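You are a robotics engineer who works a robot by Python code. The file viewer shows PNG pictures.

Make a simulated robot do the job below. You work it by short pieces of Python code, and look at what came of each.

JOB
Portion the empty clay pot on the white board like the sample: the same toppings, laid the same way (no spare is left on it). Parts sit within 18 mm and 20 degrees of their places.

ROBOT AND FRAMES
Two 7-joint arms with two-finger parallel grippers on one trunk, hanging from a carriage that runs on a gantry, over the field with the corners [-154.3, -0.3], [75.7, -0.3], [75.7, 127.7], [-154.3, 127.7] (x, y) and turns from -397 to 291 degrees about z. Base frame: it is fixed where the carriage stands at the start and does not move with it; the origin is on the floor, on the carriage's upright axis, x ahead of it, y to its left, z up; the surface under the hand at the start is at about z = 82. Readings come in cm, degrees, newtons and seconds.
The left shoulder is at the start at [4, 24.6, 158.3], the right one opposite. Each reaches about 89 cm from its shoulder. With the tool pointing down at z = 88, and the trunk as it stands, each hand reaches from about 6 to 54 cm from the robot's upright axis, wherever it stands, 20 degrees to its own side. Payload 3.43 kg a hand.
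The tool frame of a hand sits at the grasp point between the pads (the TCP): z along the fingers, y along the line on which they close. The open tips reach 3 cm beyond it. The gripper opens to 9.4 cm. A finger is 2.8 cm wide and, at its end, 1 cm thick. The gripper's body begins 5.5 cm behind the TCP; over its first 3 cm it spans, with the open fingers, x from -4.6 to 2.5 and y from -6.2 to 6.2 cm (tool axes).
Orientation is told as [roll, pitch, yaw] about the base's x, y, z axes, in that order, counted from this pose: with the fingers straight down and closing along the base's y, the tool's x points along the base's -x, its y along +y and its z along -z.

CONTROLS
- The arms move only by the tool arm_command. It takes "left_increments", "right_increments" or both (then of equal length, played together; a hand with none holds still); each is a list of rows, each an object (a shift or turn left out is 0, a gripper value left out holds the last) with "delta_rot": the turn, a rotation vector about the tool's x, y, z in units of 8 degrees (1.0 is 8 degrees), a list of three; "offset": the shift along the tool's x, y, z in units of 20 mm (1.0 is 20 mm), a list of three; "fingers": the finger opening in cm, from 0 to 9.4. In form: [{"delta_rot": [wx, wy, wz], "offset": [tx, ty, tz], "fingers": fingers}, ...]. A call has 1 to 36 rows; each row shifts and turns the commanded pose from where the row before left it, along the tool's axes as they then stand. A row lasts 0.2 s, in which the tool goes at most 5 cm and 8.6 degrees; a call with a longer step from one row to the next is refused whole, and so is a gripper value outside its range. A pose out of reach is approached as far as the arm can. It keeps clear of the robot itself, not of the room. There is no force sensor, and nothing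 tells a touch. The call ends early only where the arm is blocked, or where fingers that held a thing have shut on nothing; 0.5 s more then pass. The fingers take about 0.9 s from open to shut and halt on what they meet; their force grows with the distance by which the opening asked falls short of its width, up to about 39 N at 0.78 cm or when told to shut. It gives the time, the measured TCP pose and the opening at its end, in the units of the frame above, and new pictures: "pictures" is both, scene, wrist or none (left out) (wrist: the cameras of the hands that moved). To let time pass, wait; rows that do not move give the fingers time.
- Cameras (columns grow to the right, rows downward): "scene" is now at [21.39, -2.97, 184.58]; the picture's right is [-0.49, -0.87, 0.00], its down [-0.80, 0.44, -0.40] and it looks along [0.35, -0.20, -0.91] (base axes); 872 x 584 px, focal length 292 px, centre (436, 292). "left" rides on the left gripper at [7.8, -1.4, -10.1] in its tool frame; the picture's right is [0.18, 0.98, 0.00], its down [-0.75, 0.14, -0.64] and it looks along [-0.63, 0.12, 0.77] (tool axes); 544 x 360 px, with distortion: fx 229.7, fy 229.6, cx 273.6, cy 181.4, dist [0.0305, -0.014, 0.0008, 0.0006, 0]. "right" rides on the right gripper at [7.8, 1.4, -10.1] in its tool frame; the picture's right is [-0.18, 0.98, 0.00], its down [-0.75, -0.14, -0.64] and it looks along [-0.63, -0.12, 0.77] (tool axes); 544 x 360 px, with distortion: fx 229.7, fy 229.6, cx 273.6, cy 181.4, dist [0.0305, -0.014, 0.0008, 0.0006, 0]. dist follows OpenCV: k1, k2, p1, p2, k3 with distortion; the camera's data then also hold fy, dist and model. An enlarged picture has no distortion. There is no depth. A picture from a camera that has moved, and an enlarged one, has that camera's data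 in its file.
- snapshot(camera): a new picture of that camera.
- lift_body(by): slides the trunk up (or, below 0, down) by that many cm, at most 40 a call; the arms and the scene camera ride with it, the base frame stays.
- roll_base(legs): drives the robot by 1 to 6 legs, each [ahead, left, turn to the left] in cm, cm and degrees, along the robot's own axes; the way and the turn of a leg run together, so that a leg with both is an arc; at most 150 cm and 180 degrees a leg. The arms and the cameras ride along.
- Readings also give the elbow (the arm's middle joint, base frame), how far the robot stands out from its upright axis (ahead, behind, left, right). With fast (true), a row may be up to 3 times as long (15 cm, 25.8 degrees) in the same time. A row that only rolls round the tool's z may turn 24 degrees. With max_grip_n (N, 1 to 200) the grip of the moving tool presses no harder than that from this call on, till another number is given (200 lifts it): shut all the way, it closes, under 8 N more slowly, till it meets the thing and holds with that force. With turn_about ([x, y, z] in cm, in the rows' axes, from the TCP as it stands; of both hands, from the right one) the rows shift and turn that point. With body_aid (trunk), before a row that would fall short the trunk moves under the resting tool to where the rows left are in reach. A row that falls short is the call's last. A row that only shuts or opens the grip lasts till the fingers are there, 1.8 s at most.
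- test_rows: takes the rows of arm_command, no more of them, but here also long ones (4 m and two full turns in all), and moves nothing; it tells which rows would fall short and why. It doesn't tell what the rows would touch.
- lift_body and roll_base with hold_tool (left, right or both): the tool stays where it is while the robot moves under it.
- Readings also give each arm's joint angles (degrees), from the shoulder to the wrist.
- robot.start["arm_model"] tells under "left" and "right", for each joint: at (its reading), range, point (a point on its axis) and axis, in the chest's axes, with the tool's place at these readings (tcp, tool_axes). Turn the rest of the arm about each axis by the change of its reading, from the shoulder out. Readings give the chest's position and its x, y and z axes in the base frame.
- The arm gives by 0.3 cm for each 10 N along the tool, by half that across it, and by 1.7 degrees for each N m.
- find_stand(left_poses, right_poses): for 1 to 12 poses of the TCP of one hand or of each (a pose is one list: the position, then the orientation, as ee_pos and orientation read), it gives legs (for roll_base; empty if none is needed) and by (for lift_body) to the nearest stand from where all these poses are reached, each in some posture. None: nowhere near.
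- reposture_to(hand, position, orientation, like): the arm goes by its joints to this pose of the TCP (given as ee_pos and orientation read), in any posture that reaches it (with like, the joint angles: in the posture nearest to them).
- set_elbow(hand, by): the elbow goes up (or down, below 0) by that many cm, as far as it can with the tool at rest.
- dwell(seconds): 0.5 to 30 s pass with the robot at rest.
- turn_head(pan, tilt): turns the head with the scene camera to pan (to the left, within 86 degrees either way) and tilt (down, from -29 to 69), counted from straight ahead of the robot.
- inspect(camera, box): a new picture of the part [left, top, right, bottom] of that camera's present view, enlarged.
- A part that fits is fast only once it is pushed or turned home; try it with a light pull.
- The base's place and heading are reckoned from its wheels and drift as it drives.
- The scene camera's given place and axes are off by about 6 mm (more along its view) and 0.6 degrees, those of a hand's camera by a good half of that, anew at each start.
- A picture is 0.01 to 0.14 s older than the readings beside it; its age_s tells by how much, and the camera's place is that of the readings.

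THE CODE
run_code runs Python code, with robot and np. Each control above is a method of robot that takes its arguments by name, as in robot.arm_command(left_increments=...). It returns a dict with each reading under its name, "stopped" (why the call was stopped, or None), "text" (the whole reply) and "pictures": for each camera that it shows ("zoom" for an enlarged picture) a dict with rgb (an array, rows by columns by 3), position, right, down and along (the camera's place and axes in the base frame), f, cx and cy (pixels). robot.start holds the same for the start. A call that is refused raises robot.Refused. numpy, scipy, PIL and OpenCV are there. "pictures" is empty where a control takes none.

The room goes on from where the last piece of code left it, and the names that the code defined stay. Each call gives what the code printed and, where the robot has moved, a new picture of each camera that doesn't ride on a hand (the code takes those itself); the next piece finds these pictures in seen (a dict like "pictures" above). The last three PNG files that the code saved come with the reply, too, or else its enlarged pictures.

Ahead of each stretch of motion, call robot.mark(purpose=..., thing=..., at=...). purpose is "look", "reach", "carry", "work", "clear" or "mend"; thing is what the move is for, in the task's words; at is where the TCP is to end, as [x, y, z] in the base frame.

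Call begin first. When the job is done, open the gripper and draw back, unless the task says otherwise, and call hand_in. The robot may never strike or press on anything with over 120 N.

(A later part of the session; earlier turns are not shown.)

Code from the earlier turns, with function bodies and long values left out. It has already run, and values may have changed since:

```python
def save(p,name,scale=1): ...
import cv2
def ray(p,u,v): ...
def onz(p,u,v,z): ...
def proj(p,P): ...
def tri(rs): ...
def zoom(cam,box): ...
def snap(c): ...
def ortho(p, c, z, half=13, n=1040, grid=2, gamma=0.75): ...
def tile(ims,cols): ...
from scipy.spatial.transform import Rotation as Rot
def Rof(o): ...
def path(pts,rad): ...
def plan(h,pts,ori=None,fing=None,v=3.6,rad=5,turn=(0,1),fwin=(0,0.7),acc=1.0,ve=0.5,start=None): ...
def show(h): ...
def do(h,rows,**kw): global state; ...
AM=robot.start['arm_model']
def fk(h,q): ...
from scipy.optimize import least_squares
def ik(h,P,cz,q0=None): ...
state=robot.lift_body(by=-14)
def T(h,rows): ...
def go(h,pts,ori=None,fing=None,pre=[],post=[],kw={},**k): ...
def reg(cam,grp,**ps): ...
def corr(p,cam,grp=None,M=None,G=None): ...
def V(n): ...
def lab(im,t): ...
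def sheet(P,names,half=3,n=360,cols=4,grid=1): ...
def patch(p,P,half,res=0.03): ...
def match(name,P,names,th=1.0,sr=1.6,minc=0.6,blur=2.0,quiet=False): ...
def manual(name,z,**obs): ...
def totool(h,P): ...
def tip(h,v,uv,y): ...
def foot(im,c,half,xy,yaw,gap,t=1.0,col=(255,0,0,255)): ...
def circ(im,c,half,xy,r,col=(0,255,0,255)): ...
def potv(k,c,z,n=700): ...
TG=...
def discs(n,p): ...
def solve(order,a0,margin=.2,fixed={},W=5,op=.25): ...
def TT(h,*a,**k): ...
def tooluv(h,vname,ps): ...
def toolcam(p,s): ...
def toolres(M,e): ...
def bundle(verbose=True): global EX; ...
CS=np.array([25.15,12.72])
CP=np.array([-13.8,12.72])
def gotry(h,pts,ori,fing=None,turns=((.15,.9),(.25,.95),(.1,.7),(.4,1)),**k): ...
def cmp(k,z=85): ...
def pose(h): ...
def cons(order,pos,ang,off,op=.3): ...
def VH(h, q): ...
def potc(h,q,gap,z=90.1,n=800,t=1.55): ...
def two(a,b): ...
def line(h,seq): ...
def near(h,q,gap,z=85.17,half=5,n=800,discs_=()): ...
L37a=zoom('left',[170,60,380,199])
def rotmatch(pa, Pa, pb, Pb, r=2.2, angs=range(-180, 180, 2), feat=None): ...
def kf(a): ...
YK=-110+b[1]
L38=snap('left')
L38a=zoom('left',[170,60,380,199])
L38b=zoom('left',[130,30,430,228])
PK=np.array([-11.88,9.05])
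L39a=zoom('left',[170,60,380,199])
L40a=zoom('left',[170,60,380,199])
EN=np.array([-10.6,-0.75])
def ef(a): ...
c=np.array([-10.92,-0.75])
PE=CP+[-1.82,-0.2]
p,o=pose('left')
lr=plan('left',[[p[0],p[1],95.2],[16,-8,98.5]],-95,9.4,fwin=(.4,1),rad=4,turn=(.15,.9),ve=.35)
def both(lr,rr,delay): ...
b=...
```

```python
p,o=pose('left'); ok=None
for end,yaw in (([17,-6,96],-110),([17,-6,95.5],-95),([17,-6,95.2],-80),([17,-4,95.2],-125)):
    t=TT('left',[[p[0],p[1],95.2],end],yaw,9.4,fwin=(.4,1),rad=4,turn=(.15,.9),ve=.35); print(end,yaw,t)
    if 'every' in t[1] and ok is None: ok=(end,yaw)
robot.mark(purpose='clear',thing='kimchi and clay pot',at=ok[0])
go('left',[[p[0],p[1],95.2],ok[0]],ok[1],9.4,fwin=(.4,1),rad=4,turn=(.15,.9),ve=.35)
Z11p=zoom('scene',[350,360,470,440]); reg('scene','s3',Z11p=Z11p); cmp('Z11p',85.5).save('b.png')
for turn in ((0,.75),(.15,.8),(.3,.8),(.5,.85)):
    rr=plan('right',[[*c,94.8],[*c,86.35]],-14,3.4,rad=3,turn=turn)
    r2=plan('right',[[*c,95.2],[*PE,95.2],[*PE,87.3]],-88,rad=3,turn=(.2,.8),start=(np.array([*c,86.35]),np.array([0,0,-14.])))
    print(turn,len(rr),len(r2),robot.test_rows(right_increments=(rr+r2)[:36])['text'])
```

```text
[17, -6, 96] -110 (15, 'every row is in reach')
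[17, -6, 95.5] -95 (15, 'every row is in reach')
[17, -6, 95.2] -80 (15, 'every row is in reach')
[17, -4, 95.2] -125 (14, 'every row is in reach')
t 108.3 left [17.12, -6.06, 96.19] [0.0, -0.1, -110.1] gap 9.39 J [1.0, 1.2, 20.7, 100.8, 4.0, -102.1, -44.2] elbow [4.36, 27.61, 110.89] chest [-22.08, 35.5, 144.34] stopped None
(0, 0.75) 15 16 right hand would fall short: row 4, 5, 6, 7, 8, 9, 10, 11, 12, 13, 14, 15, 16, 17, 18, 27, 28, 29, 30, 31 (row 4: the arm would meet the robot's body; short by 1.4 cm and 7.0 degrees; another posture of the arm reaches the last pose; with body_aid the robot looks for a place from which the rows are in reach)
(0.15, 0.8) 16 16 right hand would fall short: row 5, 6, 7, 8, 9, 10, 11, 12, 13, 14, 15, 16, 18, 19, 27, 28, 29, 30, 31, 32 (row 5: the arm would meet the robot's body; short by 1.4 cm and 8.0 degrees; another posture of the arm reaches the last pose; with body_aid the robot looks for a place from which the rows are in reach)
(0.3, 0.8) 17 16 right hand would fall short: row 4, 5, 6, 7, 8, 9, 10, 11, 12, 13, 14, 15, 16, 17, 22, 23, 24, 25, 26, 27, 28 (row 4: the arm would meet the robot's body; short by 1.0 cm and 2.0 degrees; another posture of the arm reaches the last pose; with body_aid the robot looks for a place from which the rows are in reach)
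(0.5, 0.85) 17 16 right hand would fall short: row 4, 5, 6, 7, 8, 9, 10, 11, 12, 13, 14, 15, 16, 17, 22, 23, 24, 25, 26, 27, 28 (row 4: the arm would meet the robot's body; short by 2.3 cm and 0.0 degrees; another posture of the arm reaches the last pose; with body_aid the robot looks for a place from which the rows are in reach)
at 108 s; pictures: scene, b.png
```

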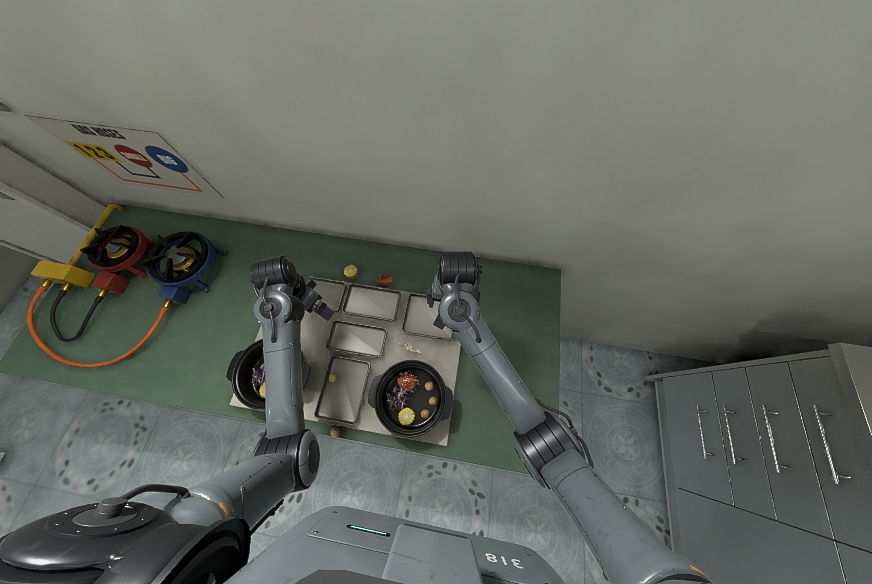

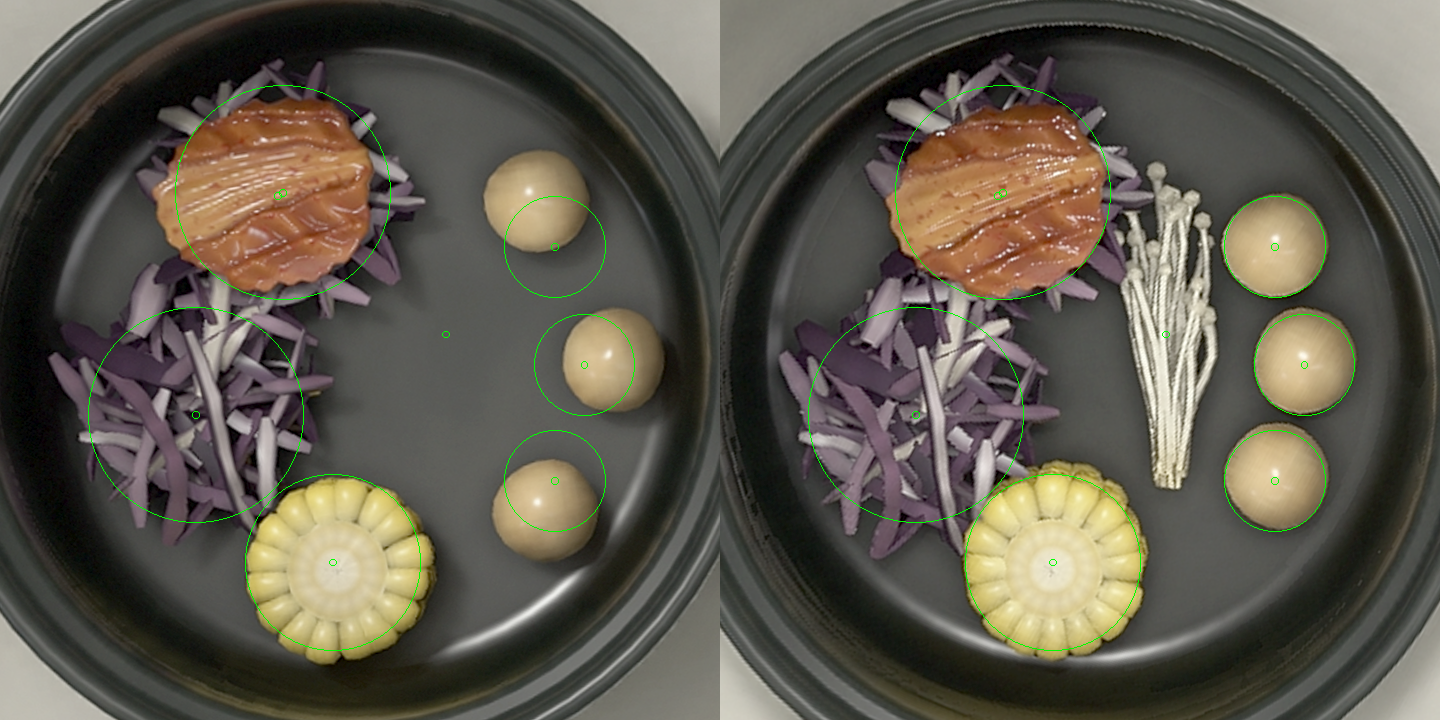

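```python
p,o=pose('right'); print(p,o)
for name,pts,turn in (('down first',[[-18,-8,94],[*c,92],[*c,86.35]],(.2,.8)),('diag',[[c[0],c[1]-1,91],[*c,89.5],[*c,86.35]],(.1,.75)),('diag late',[[c[0],c[1]-1,91],[*c,89.5],[*c,86.35]],(.4,.75)),('diag early',[[c[0],c[1]-1,91],[*c,89.5],[*c,86.35]],(0,.5))):
    rr=plan('right',pts,-14,3.4,rad=3,turn=turn)
    print(name,len(rr),robot.test_rows(right_increments=rr)['text'][:170])
    for t2 in ((.2,.8),(.1,.5),(.45,.8)):
        r2=plan('right',[[*c,94.8],[*PE,94.8],[*PE,87.3]],-88,rad=3,turn=t2,start=(np.array([*c,86.35]),np.array([0,0,-14.])))
        print('    ',t2,len(r2),robot.test_rows(right_increments=(rr+r2)[:36])['text'][:170])
print(robot.find_stand(right_poses=[[*c,94.8,0,0,-14],[*c,86.35,0,0,-14],[*PE,95,0,0,-88],[*PE,87.3,0,0,-88]]))
```

```text
[-20.66 -10.85 101.46] [  0.     0.04 -90.51]
down first 16 right hand would fall short: row 4, 5, 6, 7, 8, 9, 10, 11, 12, 13, 14, 15, 16 (row 4: the arm would meet the robot's body; short by 1.7 cm and 8.0 degrees; another postur
     (0.2, 0.8) 16 right hand would fall short: row 4, 5, 6, 7, 8, 9, 10, 11, 12, 13, 14, 15, 16, 27, 28, 29, 30, 31, 32 (row 4: the arm would meet the robot's body; short by 1.7 cm and 8.0
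     (0.1, 0.5) 18 right hand would fall short: row 4, 5, 6, 7, 8, 9, 10, 11, 12, 13, 14, 15, 16, 29, 30, 31, 32, 33 (row 4: the arm would meet the robot's body; short by 1.7 cm and 8.0 deg
     (0.45, 0.8) 18 right hand would fall short: row 4, 5, 6, 7, 8, 9, 10, 11, 12, 13, 14, 15, 16, 27, 28, 29, 30, 31, 32, 33, 34 (row 4: the arm would meet the robot's body; short by 1.7 cm
diag 15 right hand would fall short: row 4, 5, 6, 7, 8, 9, 10, 11, 12, 13, 14, 15 (row 4: the arm would meet the robot's body; short by 1.0 cm and 6.0 degrees; another posture of
     (0.2, 0.8) 16 right hand would fall short: row 4, 5, 6, 7, 8, 9, 10, 11, 12, 13, 14, 15, 17, 18, 27, 28, 29, 30, 31 (row 4: the arm would meet the robot's body; short by 1.0 cm and 6.0
     (0.1, 0.5) 18 right hand would fall short: row 4, 5, 6, 7, 8, 9, 10, 11, 12, 13, 14, 15, 17, 29, 30, 31, 32, 33 (row 4: the arm would meet the robot's body; short by 1.0 cm and 6.0 deg
     (0.45, 0.8) 18 right hand would fall short: row 4, 5, 6, 7, 8, 9, 10, 11, 12, 13, 14, 15, 17, 19, 20, 29, 30, 31, 32, 33 (row 4: the arm would meet the robot's body; short by 1.0 cm and
diag late 17 right hand would fall short: row 3, 4, 5, 6, 7, 8, 9, 10, 11, 12, 13, 14, 15, 16, 17 (row 3: the arm would meet the robot's body; short by 0.5 cm and 0.0 degrees; another
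     (0.2, 0.8) 16 right hand would fall short: row 3, 4, 5, 6, 7, 8, 9, 10, 11, 12, 13, 14, 15, 16, 17, 25, 26, 27, 28, 30, 32 (row 3: the arm would meet the robot's body; short by 0.5 cm 
     (0.1, 0.5) 18 right hand would fall short: row 3, 4, 5, 6, 7, 8, 9, 10, 11, 12, 13, 14, 15, 16, 17, 29, 30, 31, 32, 33 (row 3: the arm would meet the robot's body; short by 0.5 cm and 
     (0.45, 0.8) 18 right hand would fall short: row 3, 4, 5, 6, 7, 8, 9, 10, 11, 12, 13, 14, 15, 16, 17, 23, 24, 25, 26, 27, 28, 29, 33 (row 3: the arm would meet the robot's body; short by
diag early 16 right hand would fall short: row 3, 4, 5, 6, 7, 8, 9, 10, 11, 12, 13, 14, 15 (row 3: the arm would meet the robot's body; short by 1.1 cm and 8.0 degrees; another posture
     (0.2, 0.8) 16 right hand would fall short: row 3, 4, 5, 6, 7, 8, 9, 10, 11, 12, 13, 14, 15, 17, 18, 19, 28, 29, 30, 31, 32 (row 3: the arm would meet the robot's body; short by 1.1 cm 
     (0.1, 0.5) 18 right hand would fall short: row 3, 4, 5, 6, 7, 8, 9, 10, 11, 12, 13, 14, 15, 17, 18, 30, 31, 32, 33 (row 3: the arm would meet the robot's body; short by 1.1 cm and 8.0 
     (0.45, 0.8) 18 right hand would fall short: row 3, 4, 5, 6, 7, 8, 9, 10, 11, 12, 13, 14, 15, 17, 18, 19, 20, 21, 28, 30, 31, 32, 33, 34 (row 3: the arm would meet the robot's body; shor
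{'stopped': None, 'text': 'legs: [[7.5, 7.5, 0.0]]\nby: 0.0', 'legs': [[7.5, 7.5, 0.0]], 'by': 0.0, 'pictures': {}}
at 108 s; pictures: scene
```

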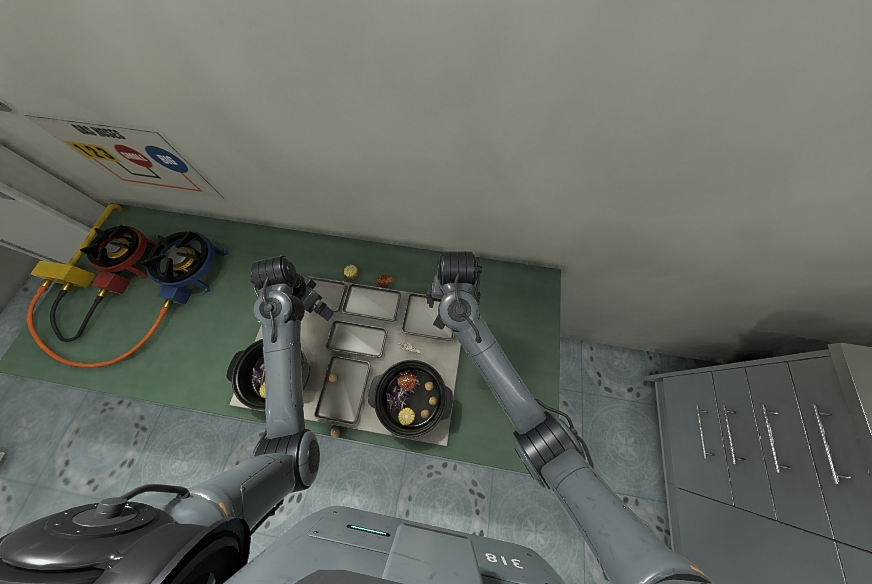

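```python
def ik2(h,P,d,j5):
    C=np.array(state['chest axes']).T;cc=np.array(state['chest position'])+d
    p=C.T@(np.array(P[:3])-cc);R=C.T@Rof(P[3:]);rg=np.array(AM[h]['range']);q0=np.array(state[h+'_joint angles'])
    def f(q):
        a,b,_=fk(h,q);return np.r_[a-p,Rot.from_matrix(b.T@R).as_rotvec(degrees=True)*.3,(q[4]-j5)*0.1]
    return least_squares(f,q0,bounds=(rg[:,0],rg[:,1])).x
for d in ([0,0,0],[10,0,0],[14,0,0],[18,0,0],[12,-4,0]):
    print(d)
    for P in ([*c,94.8,0,0,-14],[*c,86.35,0,0,-14],[*PE,94.8,0,0,-88],[*PE,87.3,0,0,-88]): print('   ',ik2('right',P,d,0).round(),ik2('right',P,d,32).round())
```

```text
[0, 0, 0]
    [ 10. -12. -47.  81.   0. -97. -28.] [ 13. -12. -55.  79.  32. -97. -53.]
    [ 11. -13. -47.  66.   0. -83. -28.] [  9. -18. -47.  63.  32. -81. -59.]
    [  -2.    4.  -59.  105.    0. -100.   56.] [   4.    6.  -71.  104.   32. -102.   37.]
    [ -2.   4. -59.  93.  -0. -89.  56.] [ -2.   2. -64.  91.  32. -88.  30.]
[10, 0, 0]
    [   3.   -2.  -39.   96.    0. -100.  -38.] [   7.    0.  -49.   94.   32. -101.  -59.]
    [  3.  -3. -39.  82.  -0. -86. -38.] [  3.  -6. -42.  80.  32. -85. -66.]
    [-12.  13. -47. 117.   0. -99.  46.] [  -4.   18.  -61.  116.   32. -100.   28.]
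    [-12.  13. -47. 105.   0. -87.  46.] [-11.  12. -54. 104.  32. -87.  20.]
[14, 0, 0]
    [  -0.    0.  -34.  100.    0. -100.  -42.] [   5.    4.  -45.   99.   32. -101.  -63.]
    [  0.  -0. -34.  87.  -0. -87. -42.] [  0.  -3. -38.  85.  32. -86. -70.]
    [-18.  15. -40. 121.   0. -98.  40.] [ -9.  21. -55. 120.  32. -99.  23.]
    [-17.  15. -40. 109.   0. -86.  40.] [-16.  14. -47. 108.  32. -86.  14.]
[18, 0, 0]
    [  -3.    2.  -29.  104.    0. -100.  -47.] [   2.    7.  -41.  103.   32. -101.  -67.]
    [ -3.   2. -29.  90.  -0. -87. -47.] [ -2.  -1. -34.  89.  32. -87. -75.]
    [-23.  15. -32. 124.   0. -96.  32.] [-15.  23. -46. 123.  32. -97.  16.]
    [-22.  15. -32. 112.   0. -85.  32.] [-21.  14. -39. 110.  32. -85.   6.]
[12, -4, 0]
    [  -3.    2.  -40.  104.    0. -100.  -36.] [   3.    6.  -52.  103.   32. -101.  -56.]
    [ -2.   2. -40.  90.  -0. -87. -36.] [ -2.  -0. -45.  88.  32. -87. -64.]
    [-16.  20. -49. 123.   0. -97.  49.] [ -6.  25. -65. 122.  32. -98.  33.]
    [-16.  19. -49. 110.  -0. -85.  49.] [-15.  18. -56. 109.  32. -85.  24.]
at 108 s; pictures: none, as the robot has not moved
```

```python
robot.mark(purpose='reach',thing='enoki bunch on the board',at=[*c.tolist(),86.35])
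state=robot.roll_base(legs=[[0,11,0]]); show('right')
sel=None
for pts,turn in (([[*c,93]],(.1,.95)),([[*c,93]],(.25,1)),([[*c,92]],(.35,1)),([[c[0],c[1]-3,93]],(.3,1))):
    rr=plan('right',pts+[[*c,89.8]],-14,3.5,rad=3,turn=turn)
    r1=plan('right',[[*c,86.35]],-14,v=1.2,start=(np.array([*c,89.8]),np.array([0,0,-14.])))
    r2=plan('right',[[*c,94.8],[*PE,94.8],[*PE,87.3]],-88,rad=3,turn=(.2,.8),start=(np.array([*c,86.35]),np.array([0,0,-14.])))
    t=robot.test_rows(right_increments=(rr+r1+r2)[:36])['text']; print(len(rr),t[:170])
    if 'every' in t and sel is None: sel=(pts,turn)
rr=plan('right',sel[0]+[[*c,89.8]],-14,3.5,rad=3,turn=sel[1])
def rimgap(P,gap):
    R=Rof(P[3:]);return min(np.linalg.norm(P[:2]+R[:2,1]*s*(gap/2+1.75)+R[:2,0]*b-CP) for s in (-1,1) for b in (-1.5,0,1.5))-9.45
cl=[rimgap(P,3.5) for P in plan.trace]; print(np.array(cl)); assert min(cl)>.3
do('right',rr); print(pose('right'))
R5=snap('right'); R5a=zoom('right',[150,30,400,195])
save(R5,'a.png',2); p,o=pose('right')
tile([potc('right',R5,3.5,t=1.75),foot(ortho(VH('right',R5a),c,83.8,5,800,grid=1),c,5,p[:2],o[2],3.5,1.05)],2).save('b.png')
```

```text
t 110.0 right [-9.73, -10.96, 101.41] [0.0, 0.0, -90.4] gap 9.41 J [21.1, -6.8, -41.7, 84.4, 32.2, -107.2, 10.3] elbow [-30.2, 17.24, 114.02] chest [-11.22, 35.31, 144.31] stopped None
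13 right hand would fall short: row 22 (row 22: the arm would meet the robot's body; short by 0.3 cm and 1.0 degrees; another posture of the arm reaches the last pose; with 
13 right hand would fall short: row 23, 24, 25, 26, 27, 28 (row 23: the arm would meet the robot's body; short by 1.1 cm and 5.0 degrees; another posture of the arm reaches 
14 right hand would fall short: row 24, 25, 26, 27, 28, 29 (row 24: the arm would meet the robot's body; short by 0.8 cm and 4.0 degrees; another posture of the arm reaches 
13 right hand would fall short: row 23, 24, 25, 26, 27, 28 (row 23: the arm would meet the robot's body; short by 0.8 cm and 4.0 degrees; another posture of the arm reaches 
Traceback (most recent call last):
  File "code63", line 11, in <module>
    rr=plan('right',sel[0]+[[*c,89.8]],-14,3.5,rad=3,turn=sel[1])
                    ~~~^^^
TypeError: 'NoneType' object is not subscriptable
at 110 s; pictures: scene
```

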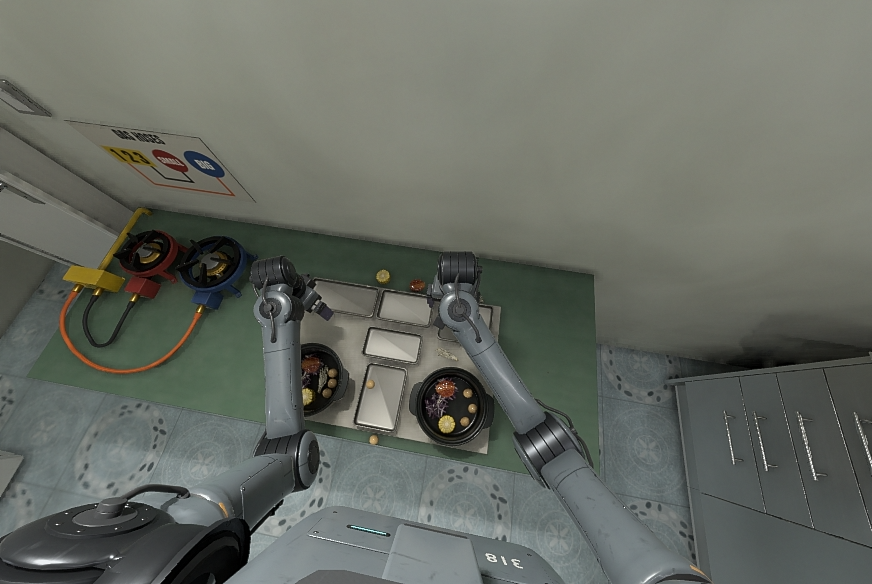

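```python
for pts,turn in (([[*c,93]],(.1,.95)),([[*c,93]],(.25,1))):
    rr=plan('right',pts+[[*c,89.8]],-14,3.5,rad=3,turn=turn)
    r1=plan('right',[[*c,86.35]],-14,v=1.2,start=(np.array([*c,89.8]),np.array([0,0,-14.])))
    for zc in (94.3,94.8):
      for t2 in ((.03,.35),(.05,.45),(.08,.55),(.55,.85)):
        r2=plan('right',[[*c,zc],[*PE,zc],[*PE,87.3]],-88,rad=3,turn=t2,start=(np.array([*c,86.35]),np.array([0,0,-14.])))
        print(turn,zc,t2,len(rr+r1+r2),robot.test_rows(right_increments=(rr+r1+r2)[:36])['text'][:150])
```

```text
(0.1, 0.95) 94.3 (0.03, 0.35) 35 every row is in reach
(0.1, 0.95) 94.3 (0.05, 0.45) 34 every row is in reach
(0.1, 0.95) 94.3 (0.08, 0.55) 34 every row is in reach
(0.1, 0.95) 94.3 (0.55, 0.85) 35 every row is in reach
(0.1, 0.95) 94.8 (0.03, 0.35) 35 every row is in reach
(0.1, 0.95) 94.8 (0.05, 0.45) 34 every row is in reach
(0.1, 0.95) 94.8 (0.08, 0.55) 34 every row is in reach
(0.1, 0.95) 94.8 (0.55, 0.85) 35 every row is in reach
(0.25, 1) 94.3 (0.03, 0.35) 35 every row is in reach
(0.25, 1) 94.3 (0.05, 0.45) 34 every row is in reach
(0.25, 1) 94.3 (0.08, 0.55) 34 every row is in reach
(0.25, 1) 94.3 (0.55, 0.85) 35 every row is in reach
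(0.25, 1) 94.8 (0.03, 0.35) 35 every row is in reach
(0.25, 1) 94.8 (0.05, 0.45) 34 every row is in reach
(0.25, 1) 94.8 (0.08, 0.55) 34 every row is in reach
(0.25, 1) 94.8 (0.55, 0.85) 35 every row is in reach
at 110 s; pictures: scene
```

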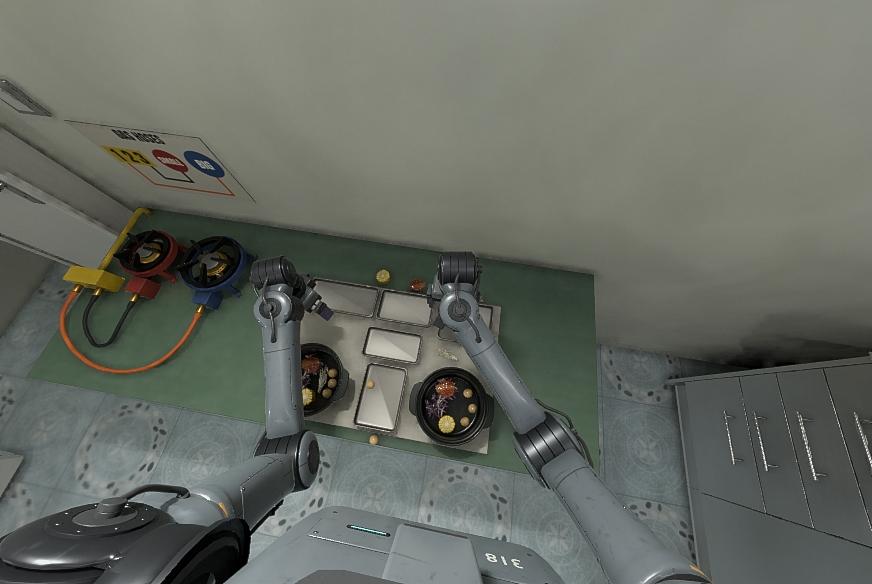

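```python
Z12=zoom('scene',[385,335,565,455]); reg('scene','s12',Z12=Z12)
print('base drift',rotmatch(V('Z11p'),(*CP,85.5),V('Z12'),(*CP,85.5),r=6,angs=[-1,0,1]))
c0=c+[0,-.2]
rr=plan('right',[[*c0,93],[*c0,89.8]],-14,3.5,rad=3,turn=(.1,.95))
def rimgap(P,gap):
    R=Rof(P[3:]);return min(np.linalg.norm(P[:2]+R[:2,1]*s*(gap/2+1.75)+R[:2,0]*b-CP) for s in (-1,1) for b in (-1.5,0,1.5))-9.45
cl=[rimgap(P,3.5) for P in plan.trace]; print(np.array(cl)); assert min(cl)>.3
assert 'every' in robot.test_rows(right_increments=rr)['text']
do('right',rr); print(pose('right'))
R5=snap('right'); R5a=zoom('right',[150,30,400,195])
save(R5,'a.png',2); p,o=pose('right')
tile([foot(circ(ortho(VH('right',R5),c,90.1,7,800,grid=1),c,7,CP,9.45),c,7,p[:2],o[2],3.5,1.75),foot(ortho(VH('right',R5a),c,83.8,5,800,grid=1),c,5,p[:2],o[2],3.5,1.05)],2).save('b.png')
```

```text
base drift (0.97, 0, array([-0.05, -0.05]))
[11.95 10.82  9.99  8.54  7.22  5.96  4.77  3.6   2.5   1.51  0.8   0.72
  0.72]
t 113.3 right [-10.78, -1.04, 89.76] [-0.2, 0.3, -14.2] gap 3.54 J [2.5, -2.1, -35.5, 88.6, -13.0, -92.1, -27.7] elbow [-32.74, 27.28, 110.98] chest [-11.3, 35.33, 144.41] stopped None
(array([-10.79,  -1.02,  89.73]), array([ -0.1 ,   0.33, -14.18]))
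at 113 s; pictures: scene, a.png, b.png
```

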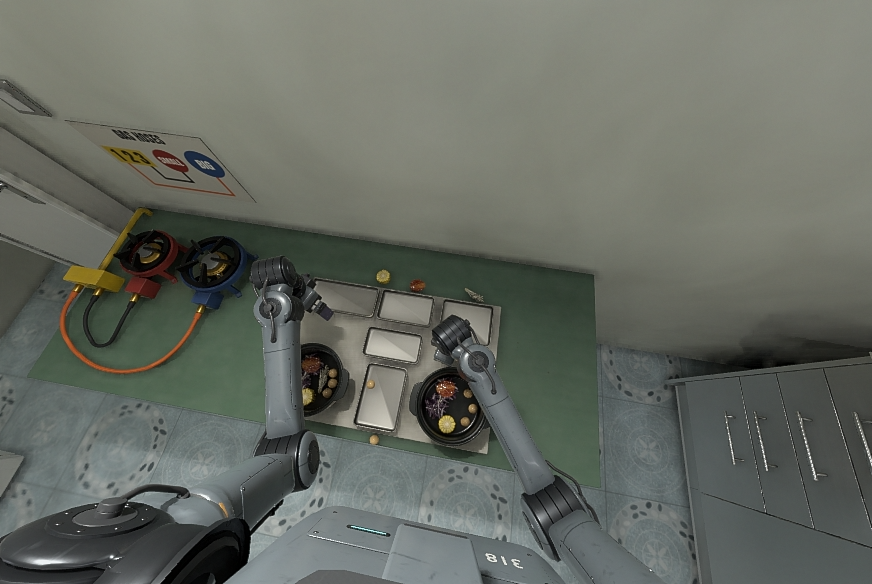

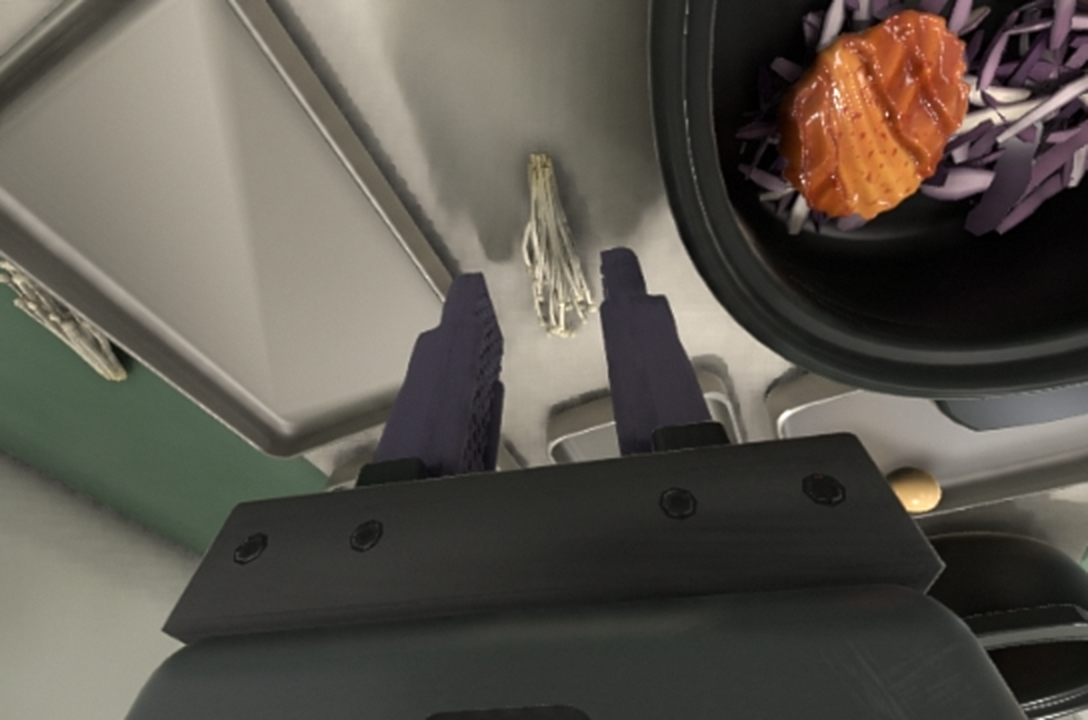

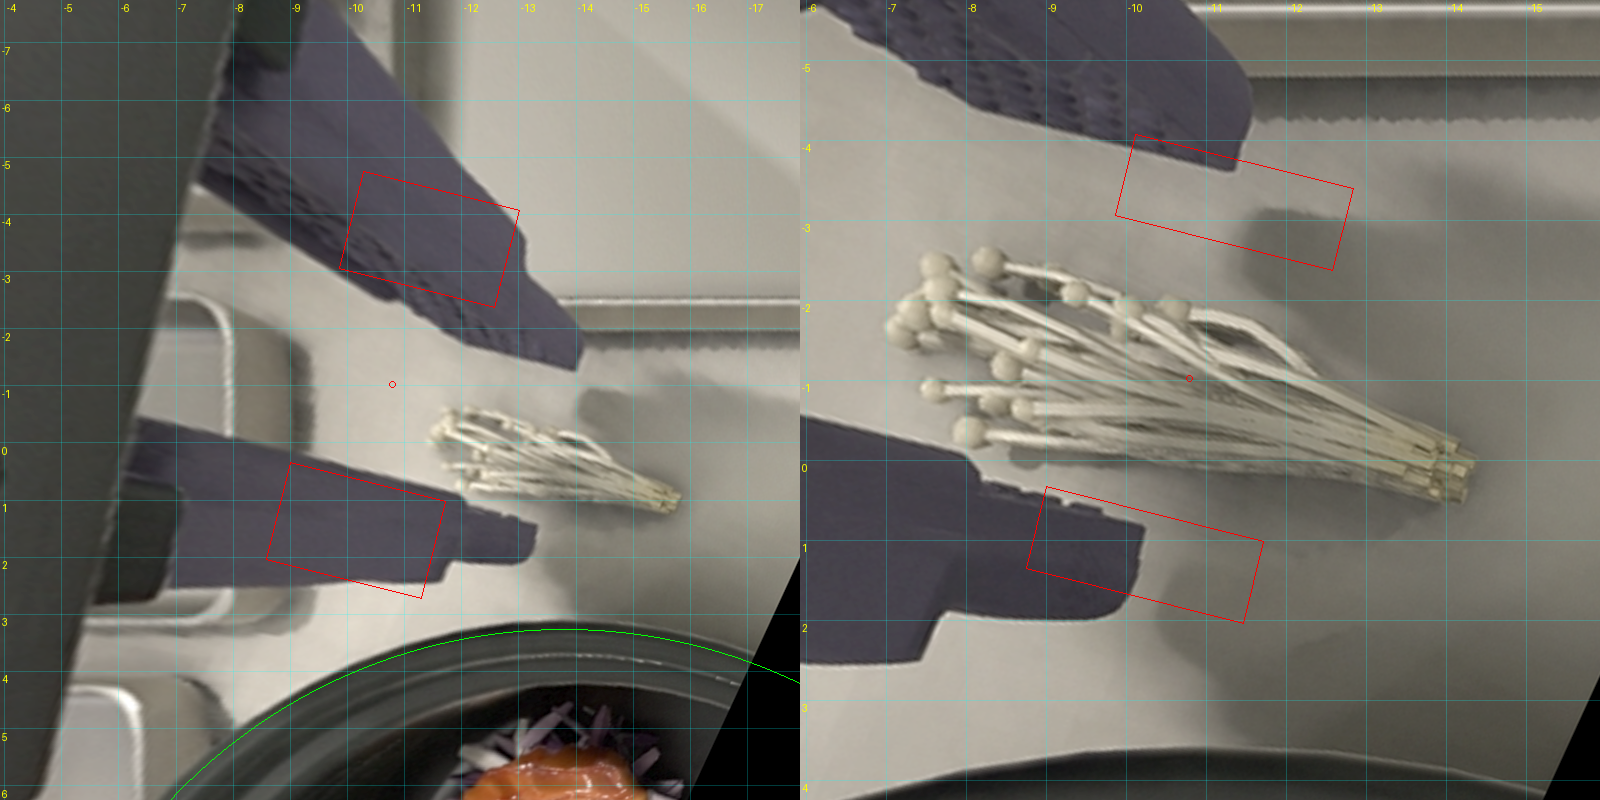

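```python
c=np.array([-10.8,-0.83])
go('right',[[*c,86.38]],-14.3,3.15,v=1.1,ve=.35); print(pose('right'))
R6a=zoom('right',[170,50,390,195])
assert pose('right')[0][2]<86.6
do('right',[dict(fingers=0)],max_grip_n=7); pk=pose('right'); print(pk)
R7a=zoom('right',[170,50,390,195]); two(R6a,R7a).save('a.png')
p,o=pk; R7v=VH('right',R7a); foot(ortho(R7v,p[:2],83.8,5,800,grid=1),p[:2],5,p[:2],o[2],state['right_finger_gap']).save('b.png')
```

```text
t 114.6 right [-10.92, -0.86, 86.4] [0.3, -0.1, -14.2] gap 3.13 J [3.2, -1.6, -36.1, 82.9, -12.6, -86.3, -27.5] elbow [-33.22, 27.16, 110.71] chest [-11.3, 35.32, 144.41] stopped None
(array([-10.93,  -0.81,  86.34]), array([  0.28,  -0.06, -14.23]))
t 116.1 right [-10.91, -0.82, 86.4] [0.3, -0.1, -14.2] gap 1.46 J [3.1, -1.6, -36.1, 83.0, -12.6, -86.3, -27.4] elbow [-33.22, 27.16, 110.71] chest [-11.3, 35.33, 144.41] stopped None
(array([-10.92,  -0.76,  86.34]), array([  0.28,  -0.07, -14.23]))
at 116 s; pictures: scene, a.png, b.png
```

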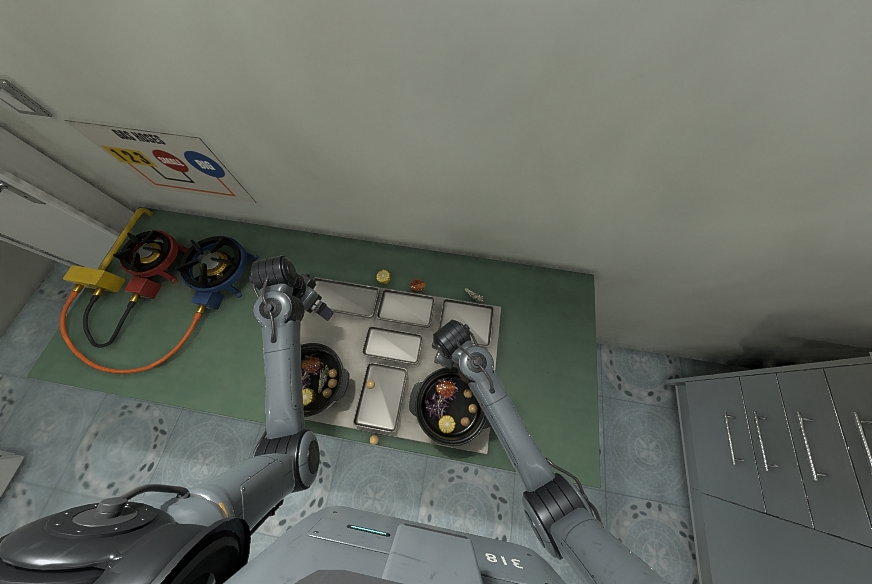

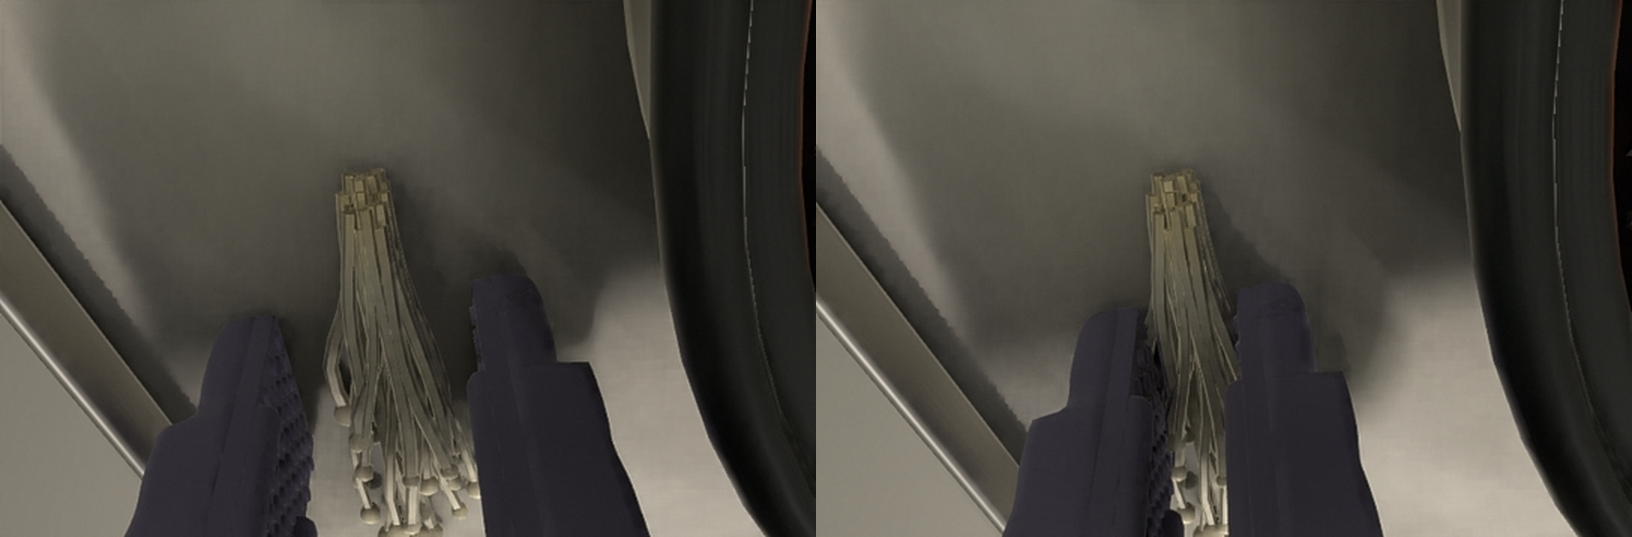

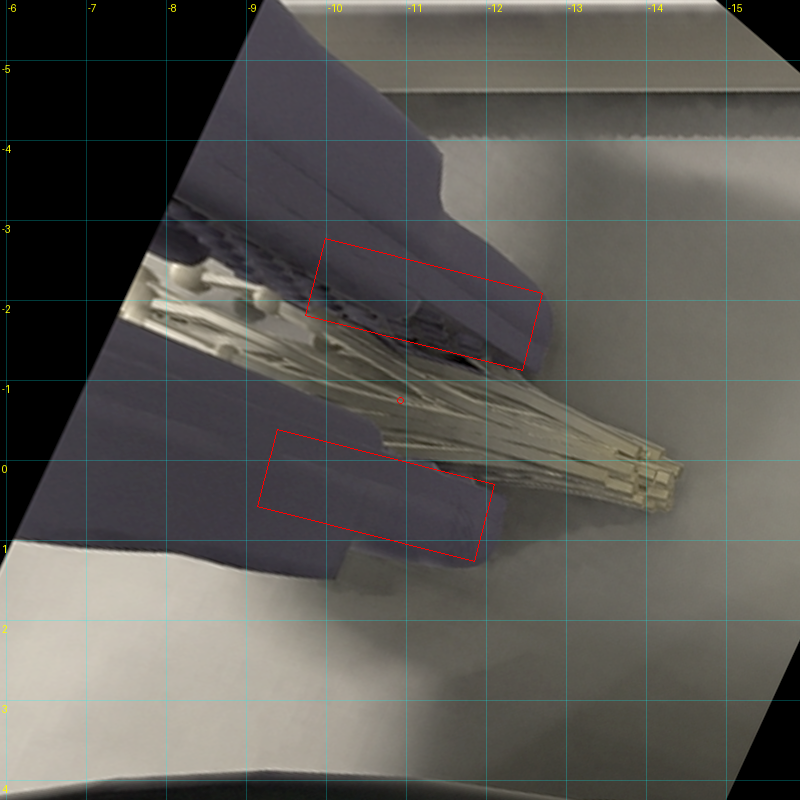

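```python
PE=CP+[-1.87,-0.45]; p,o=pose('right'); sel=None
for zc,t2 in ((95,(.1,.55)),(95,(.08,.5)),(94.8,(.08,.55)),(94.8,(.05,.45))):
    rr=plan('right',[[p[0],p[1]-.2,zc],[*PE,zc],[*PE,90.2]],-87.7,rad=2.5,turn=t2,ve=.35)
    cl=[]
    for P in plan.trace:
        R=Rof(P[3:]);d=[]
        for x in np.linspace(-4.2,3.6,12):
            q=P[:3]+R@np.array([x,0,2.7]);rr_=np.linalg.norm(q[:2]-CP)
            d.append(np.hypot(max(8.0-rr_,rr_-9.45,0),max(q[2]-90.45,0))-.55)
        cl.append(min(d))
    t=robot.test_rows(right_increments=rr)['text']; print(zc,t2,round(min(cl),2),t[:120])
    if 'every' in t and min(cl)>.35: sel=rr; break
robot.mark(purpose='carry',thing='enoki bunch into the clay pot',at=[*PE.tolist(),87.3])
do('right',sel); print(pose('right'))
R8=snap('right'); R8a=zoom('right',[170,50,390,195]); R8b=zoom('right',[110,10,450,235])
tile([potc('right',R8,2.1),near('right',R8b,2.1,half=6.5,discs_=[((-6,0),1.19),((-4.18,-3.77),1.19),((-4.38,3.53),1.19)])],2).save('a.png'); two(R7a,R8a).save('b.png')
```

```text
95 (0.1, 0.55) 1.0 every row is in reach
t 120.0 right [-15.63, 12.19, 90.39] [0.4, -0.1, -87.6] gap 1.46 J [-11.5, 15.2, -51.0, 110.8, 19.5, -91.6, 30.3] elbow [-42.58, 36.41, 111.06] chest [-11.3, 35.32, 144.41] stopped None
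(array([-15.6 ,  12.26,  90.32]), array([  0.39,  -0.08, -87.56]))
at 120 s; pictures: scene, a.png, b.png
```

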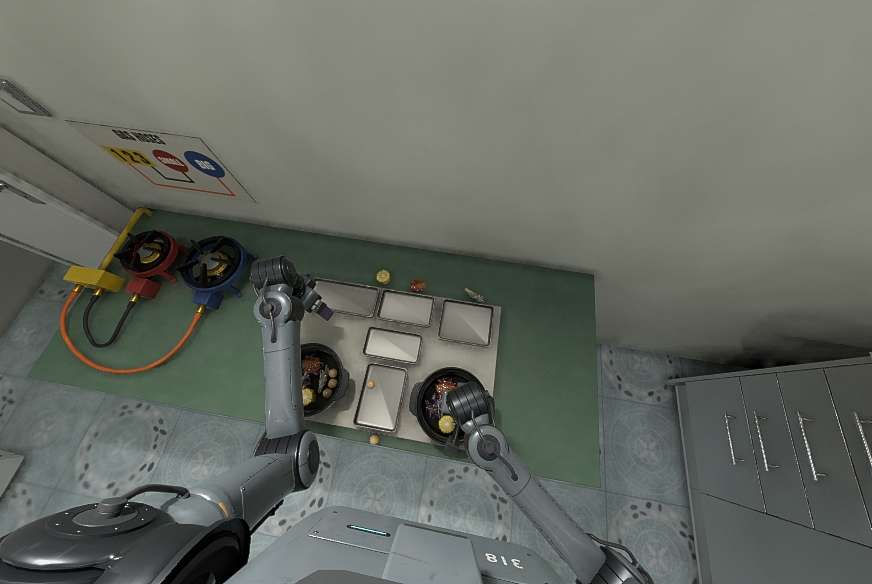

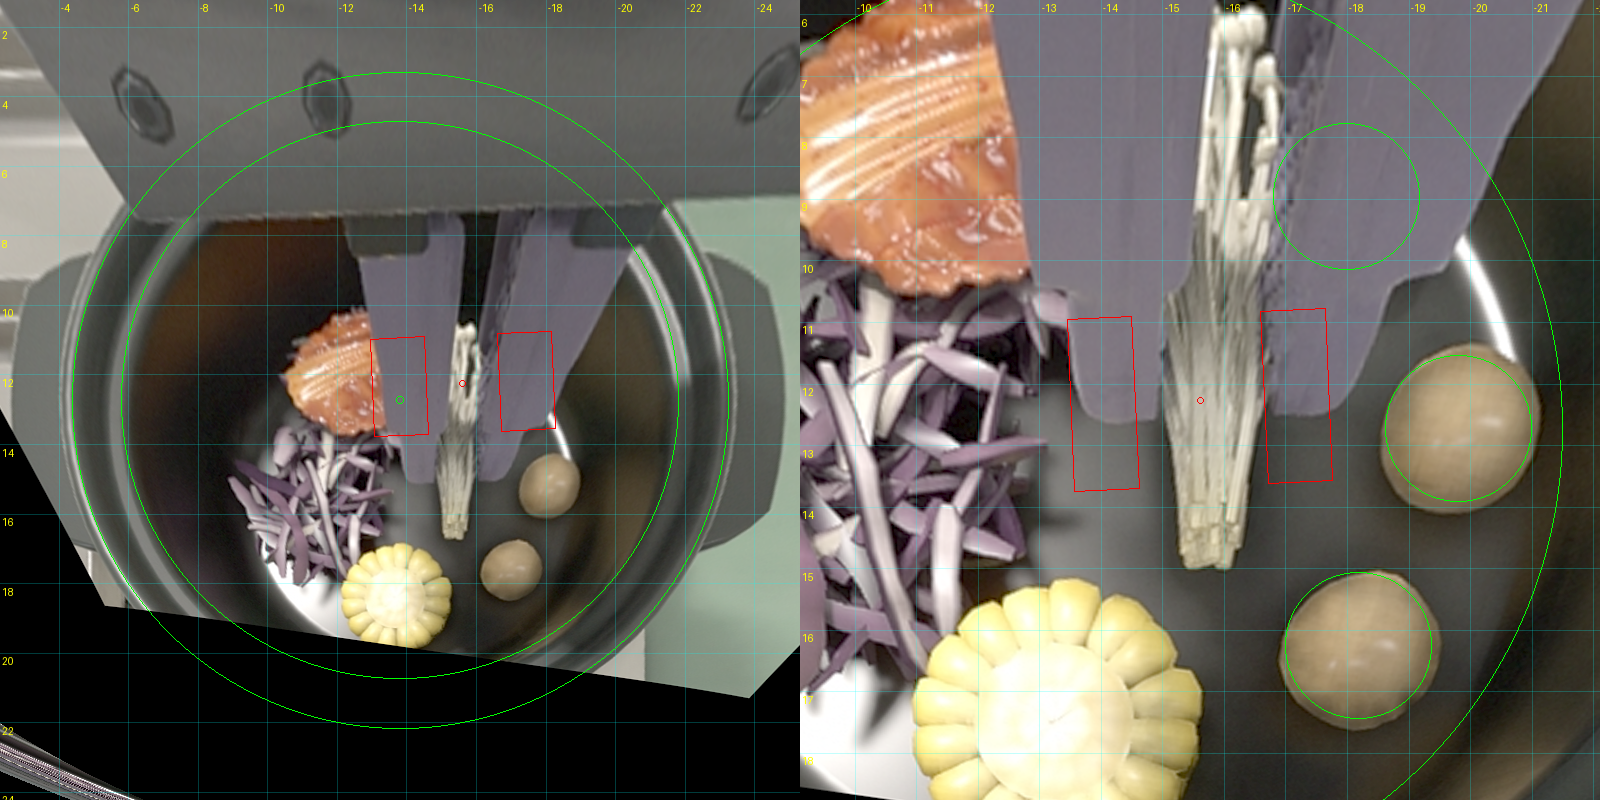

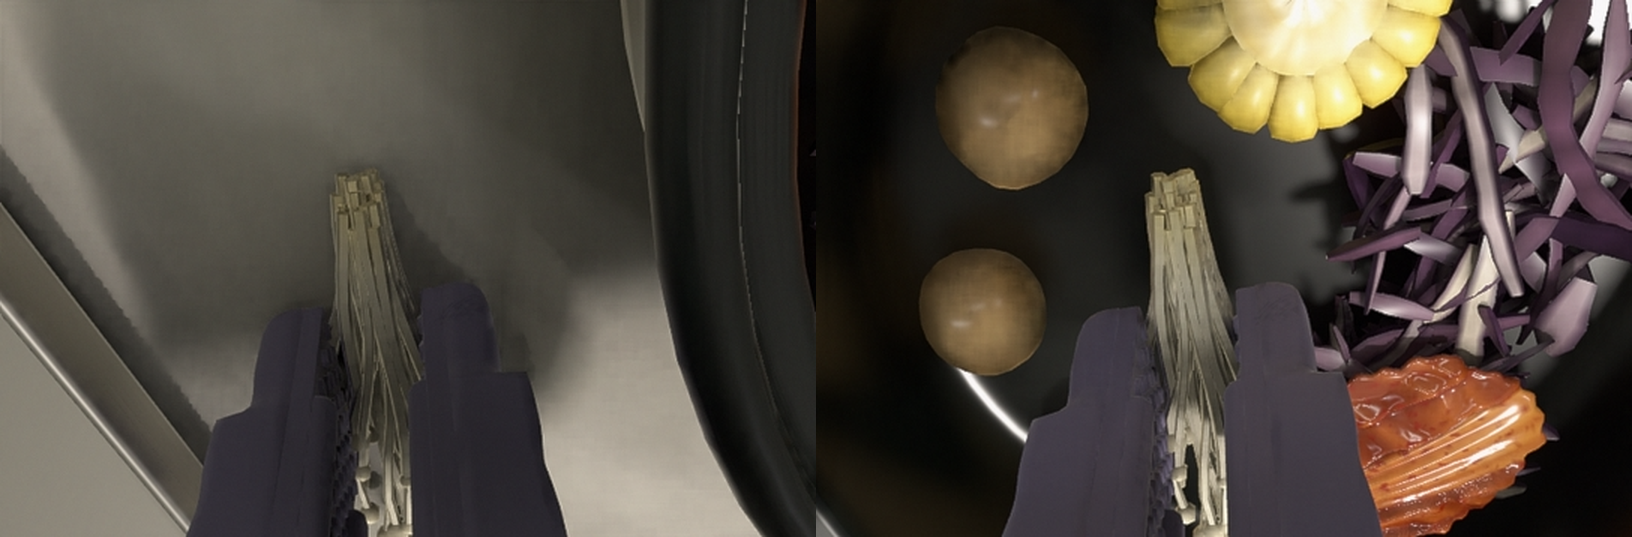

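```python
PE=np.array([-15.67,12.3])
go('right',[[*PE,87.27]],-87.7,v=.9,ve=.35); print(pose('right'))
R9a=zoom('right',[170,50,390,195])
assert pose('right')[0][2]<87.55
robot.mark(purpose='clear',thing='enoki bunch',at=[*PE.tolist(),95])
do('right',[dict(fingers=2.1)])
R10a=zoom('right',[170,50,390,195]); two(R9a,R10a).save('a.png')
p,o=pose('right')
for end,yaw in (([-38,-4,99],-75),([-38,-4,98],-60),([-38,-4,96],-88),([-38,-4,100],-50)):
    print(end,yaw,TT('right',[[p[0],p[1],95],end],yaw,9.4,fwin=(.45,1),rad=3,turn=(.25,.95),ve=.35))
```

```text
t 121.1 right [-15.6, 12.23, 87.35] [-0.1, -0.2, -87.6] gap 1.45 J [-12.2, 13.8, -50.0, 105.5, 19.1, -87.1, 29.5] elbow [-41.52, 36.74, 111.12] chest [-11.31, 35.32, 144.42] stopped None
(array([-15.63,  12.26,  87.31]), array([ -0.17,  -0.16, -87.6 ]))
t 121.9 right [-15.69, 12.27, 87.29] [-0.2, -0.2, -87.6] gap 2.04 J [-12.2, 13.7, -49.9, 105.3, 19.0, -87.0, 29.4] elbow [-41.63, 36.65, 111.02] chest [-11.3, 35.32, 144.41] stopped None
[-38, -4, 99] -75 (14, "right hand would fall short: row 9, 10, 11, 12, 13, 14 (row 9: the arm would meet the robot's body; short by 3.3 cm and 2.0 degrees; another posture o")
[-38, -4, 98] -60 (14, "right hand would fall short: row 8, 9, 10, 11, 12, 13, 14 (row 8: the arm would meet the robot's body; short by 1.2 cm and 2.0 degrees; another postur")
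[-38, -4, 96] -88 (14, "right hand would fall short: row 13, 14 (row 13: the arm would meet the robot's body; short by 1.2 cm and 0.0 degrees; another posture of the arm reac")
[-38, -4, 100] -50 (14, "right hand would fall short: row 8, 9, 10, 11, 12, 13, 14 (row 8: the arm would meet the robot's body; short by 3.5 cm and 7.0 degrees; another postur")
at 122 s; pictures: scene, a.png
```

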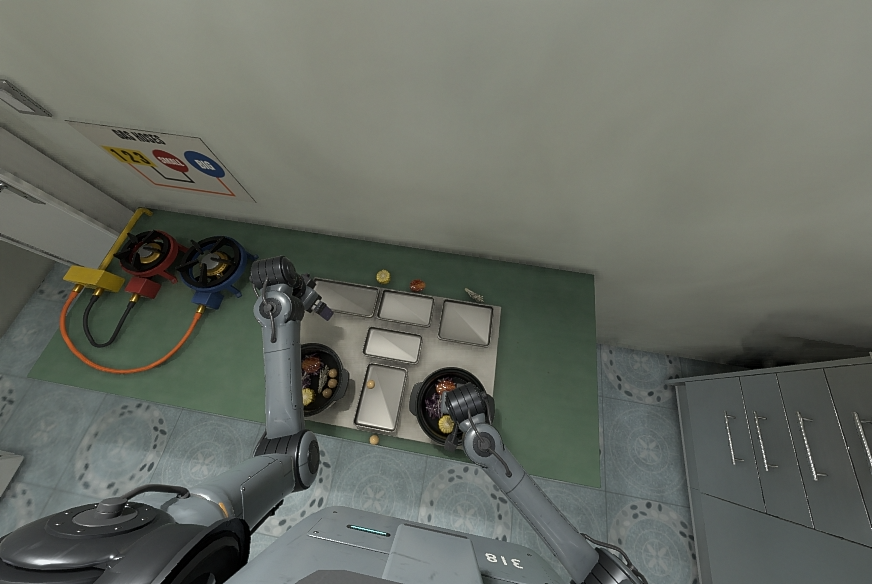

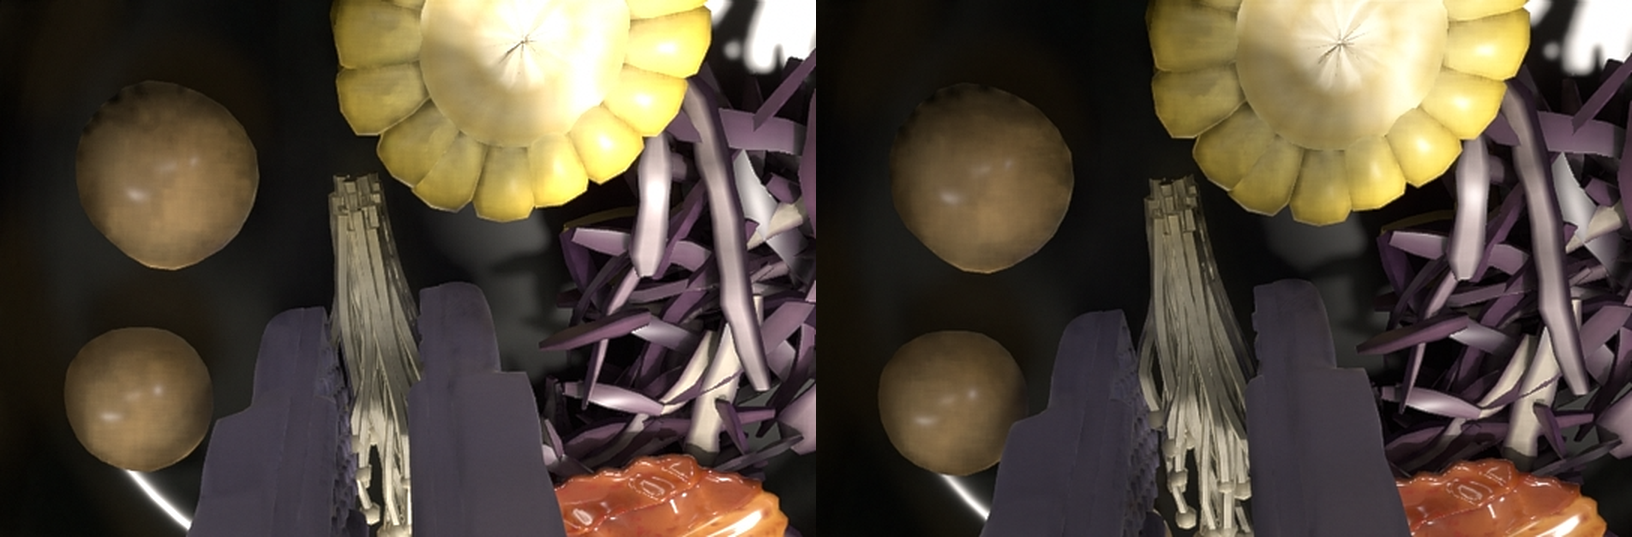

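```python
p,o=pose('right'); ok=None
for end,yaw in (([-39,-6,95],-88),([-39,-6,94.6],-80),([-39,-6,95],-60),([-39,-6,94.3],-88)):
    t=TT('right',[[p[0],p[1],95],end],yaw,9.4,fwin=(.45,1),rad=3,turn=(.25,.95),ve=.35); print(end,yaw,t)
    if 'every' in t[1]: ok=(end,yaw); break
robot.mark(purpose='clear',thing='enoki bunch and clay pot',at=ok[0])
go('right',[[p[0],p[1],95],ok[0]],ok[1],9.4,fwin=(.45,1),rad=3,turn=(.25,.95),ve=.35)
Z13p=zoom('scene',[390,366,510,446]); Z13=zoom('scene',[250,255,550,456]); reg('scene','s12',Z13p=Z13p,Z13=Z13)
cmp('Z13p',85.3).save('a.png'); save(Z13,'b.png',1.5); potv('Z13p',CP,90.1,800).save('c.png')
print('kimchi',rotmatch(V('Z0s'),(*(CS+TG['kim']),86.4),V('Z13p'),(*(CP+TG['kim']),86.4),r=2.6,feat=kf,angs=range(-30,31,1)))
print('cabbage B',rotmatch(V('Z0s'),(*(CS+TG['B']),85.5),V('Z13p'),(*(CP+TG['B']),85.5),r=2.0,angs=range(-30,31,1)))
```

```text
[-39, -6, 95] -88 (14, 'every row is in reach')
t 125.1 right [-39.05, -5.85, 95.02] [-0.1, -0.1, -87.9] gap 9.37 J [-2.9, 1.4, 1.7, 103.6, 7.3, -100.8, -11.3] elbow [-36.82, 30.42, 110.41] chest [-11.3, 35.33, 144.37] stopped None
kimchi (0.94, -3, array([0.3, 0. ]))
cabbage B (0.9, 7, array([ 0.05, -0.3 ]))
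at 125 s; pictures: scene, a.png, b.png, c.png
```

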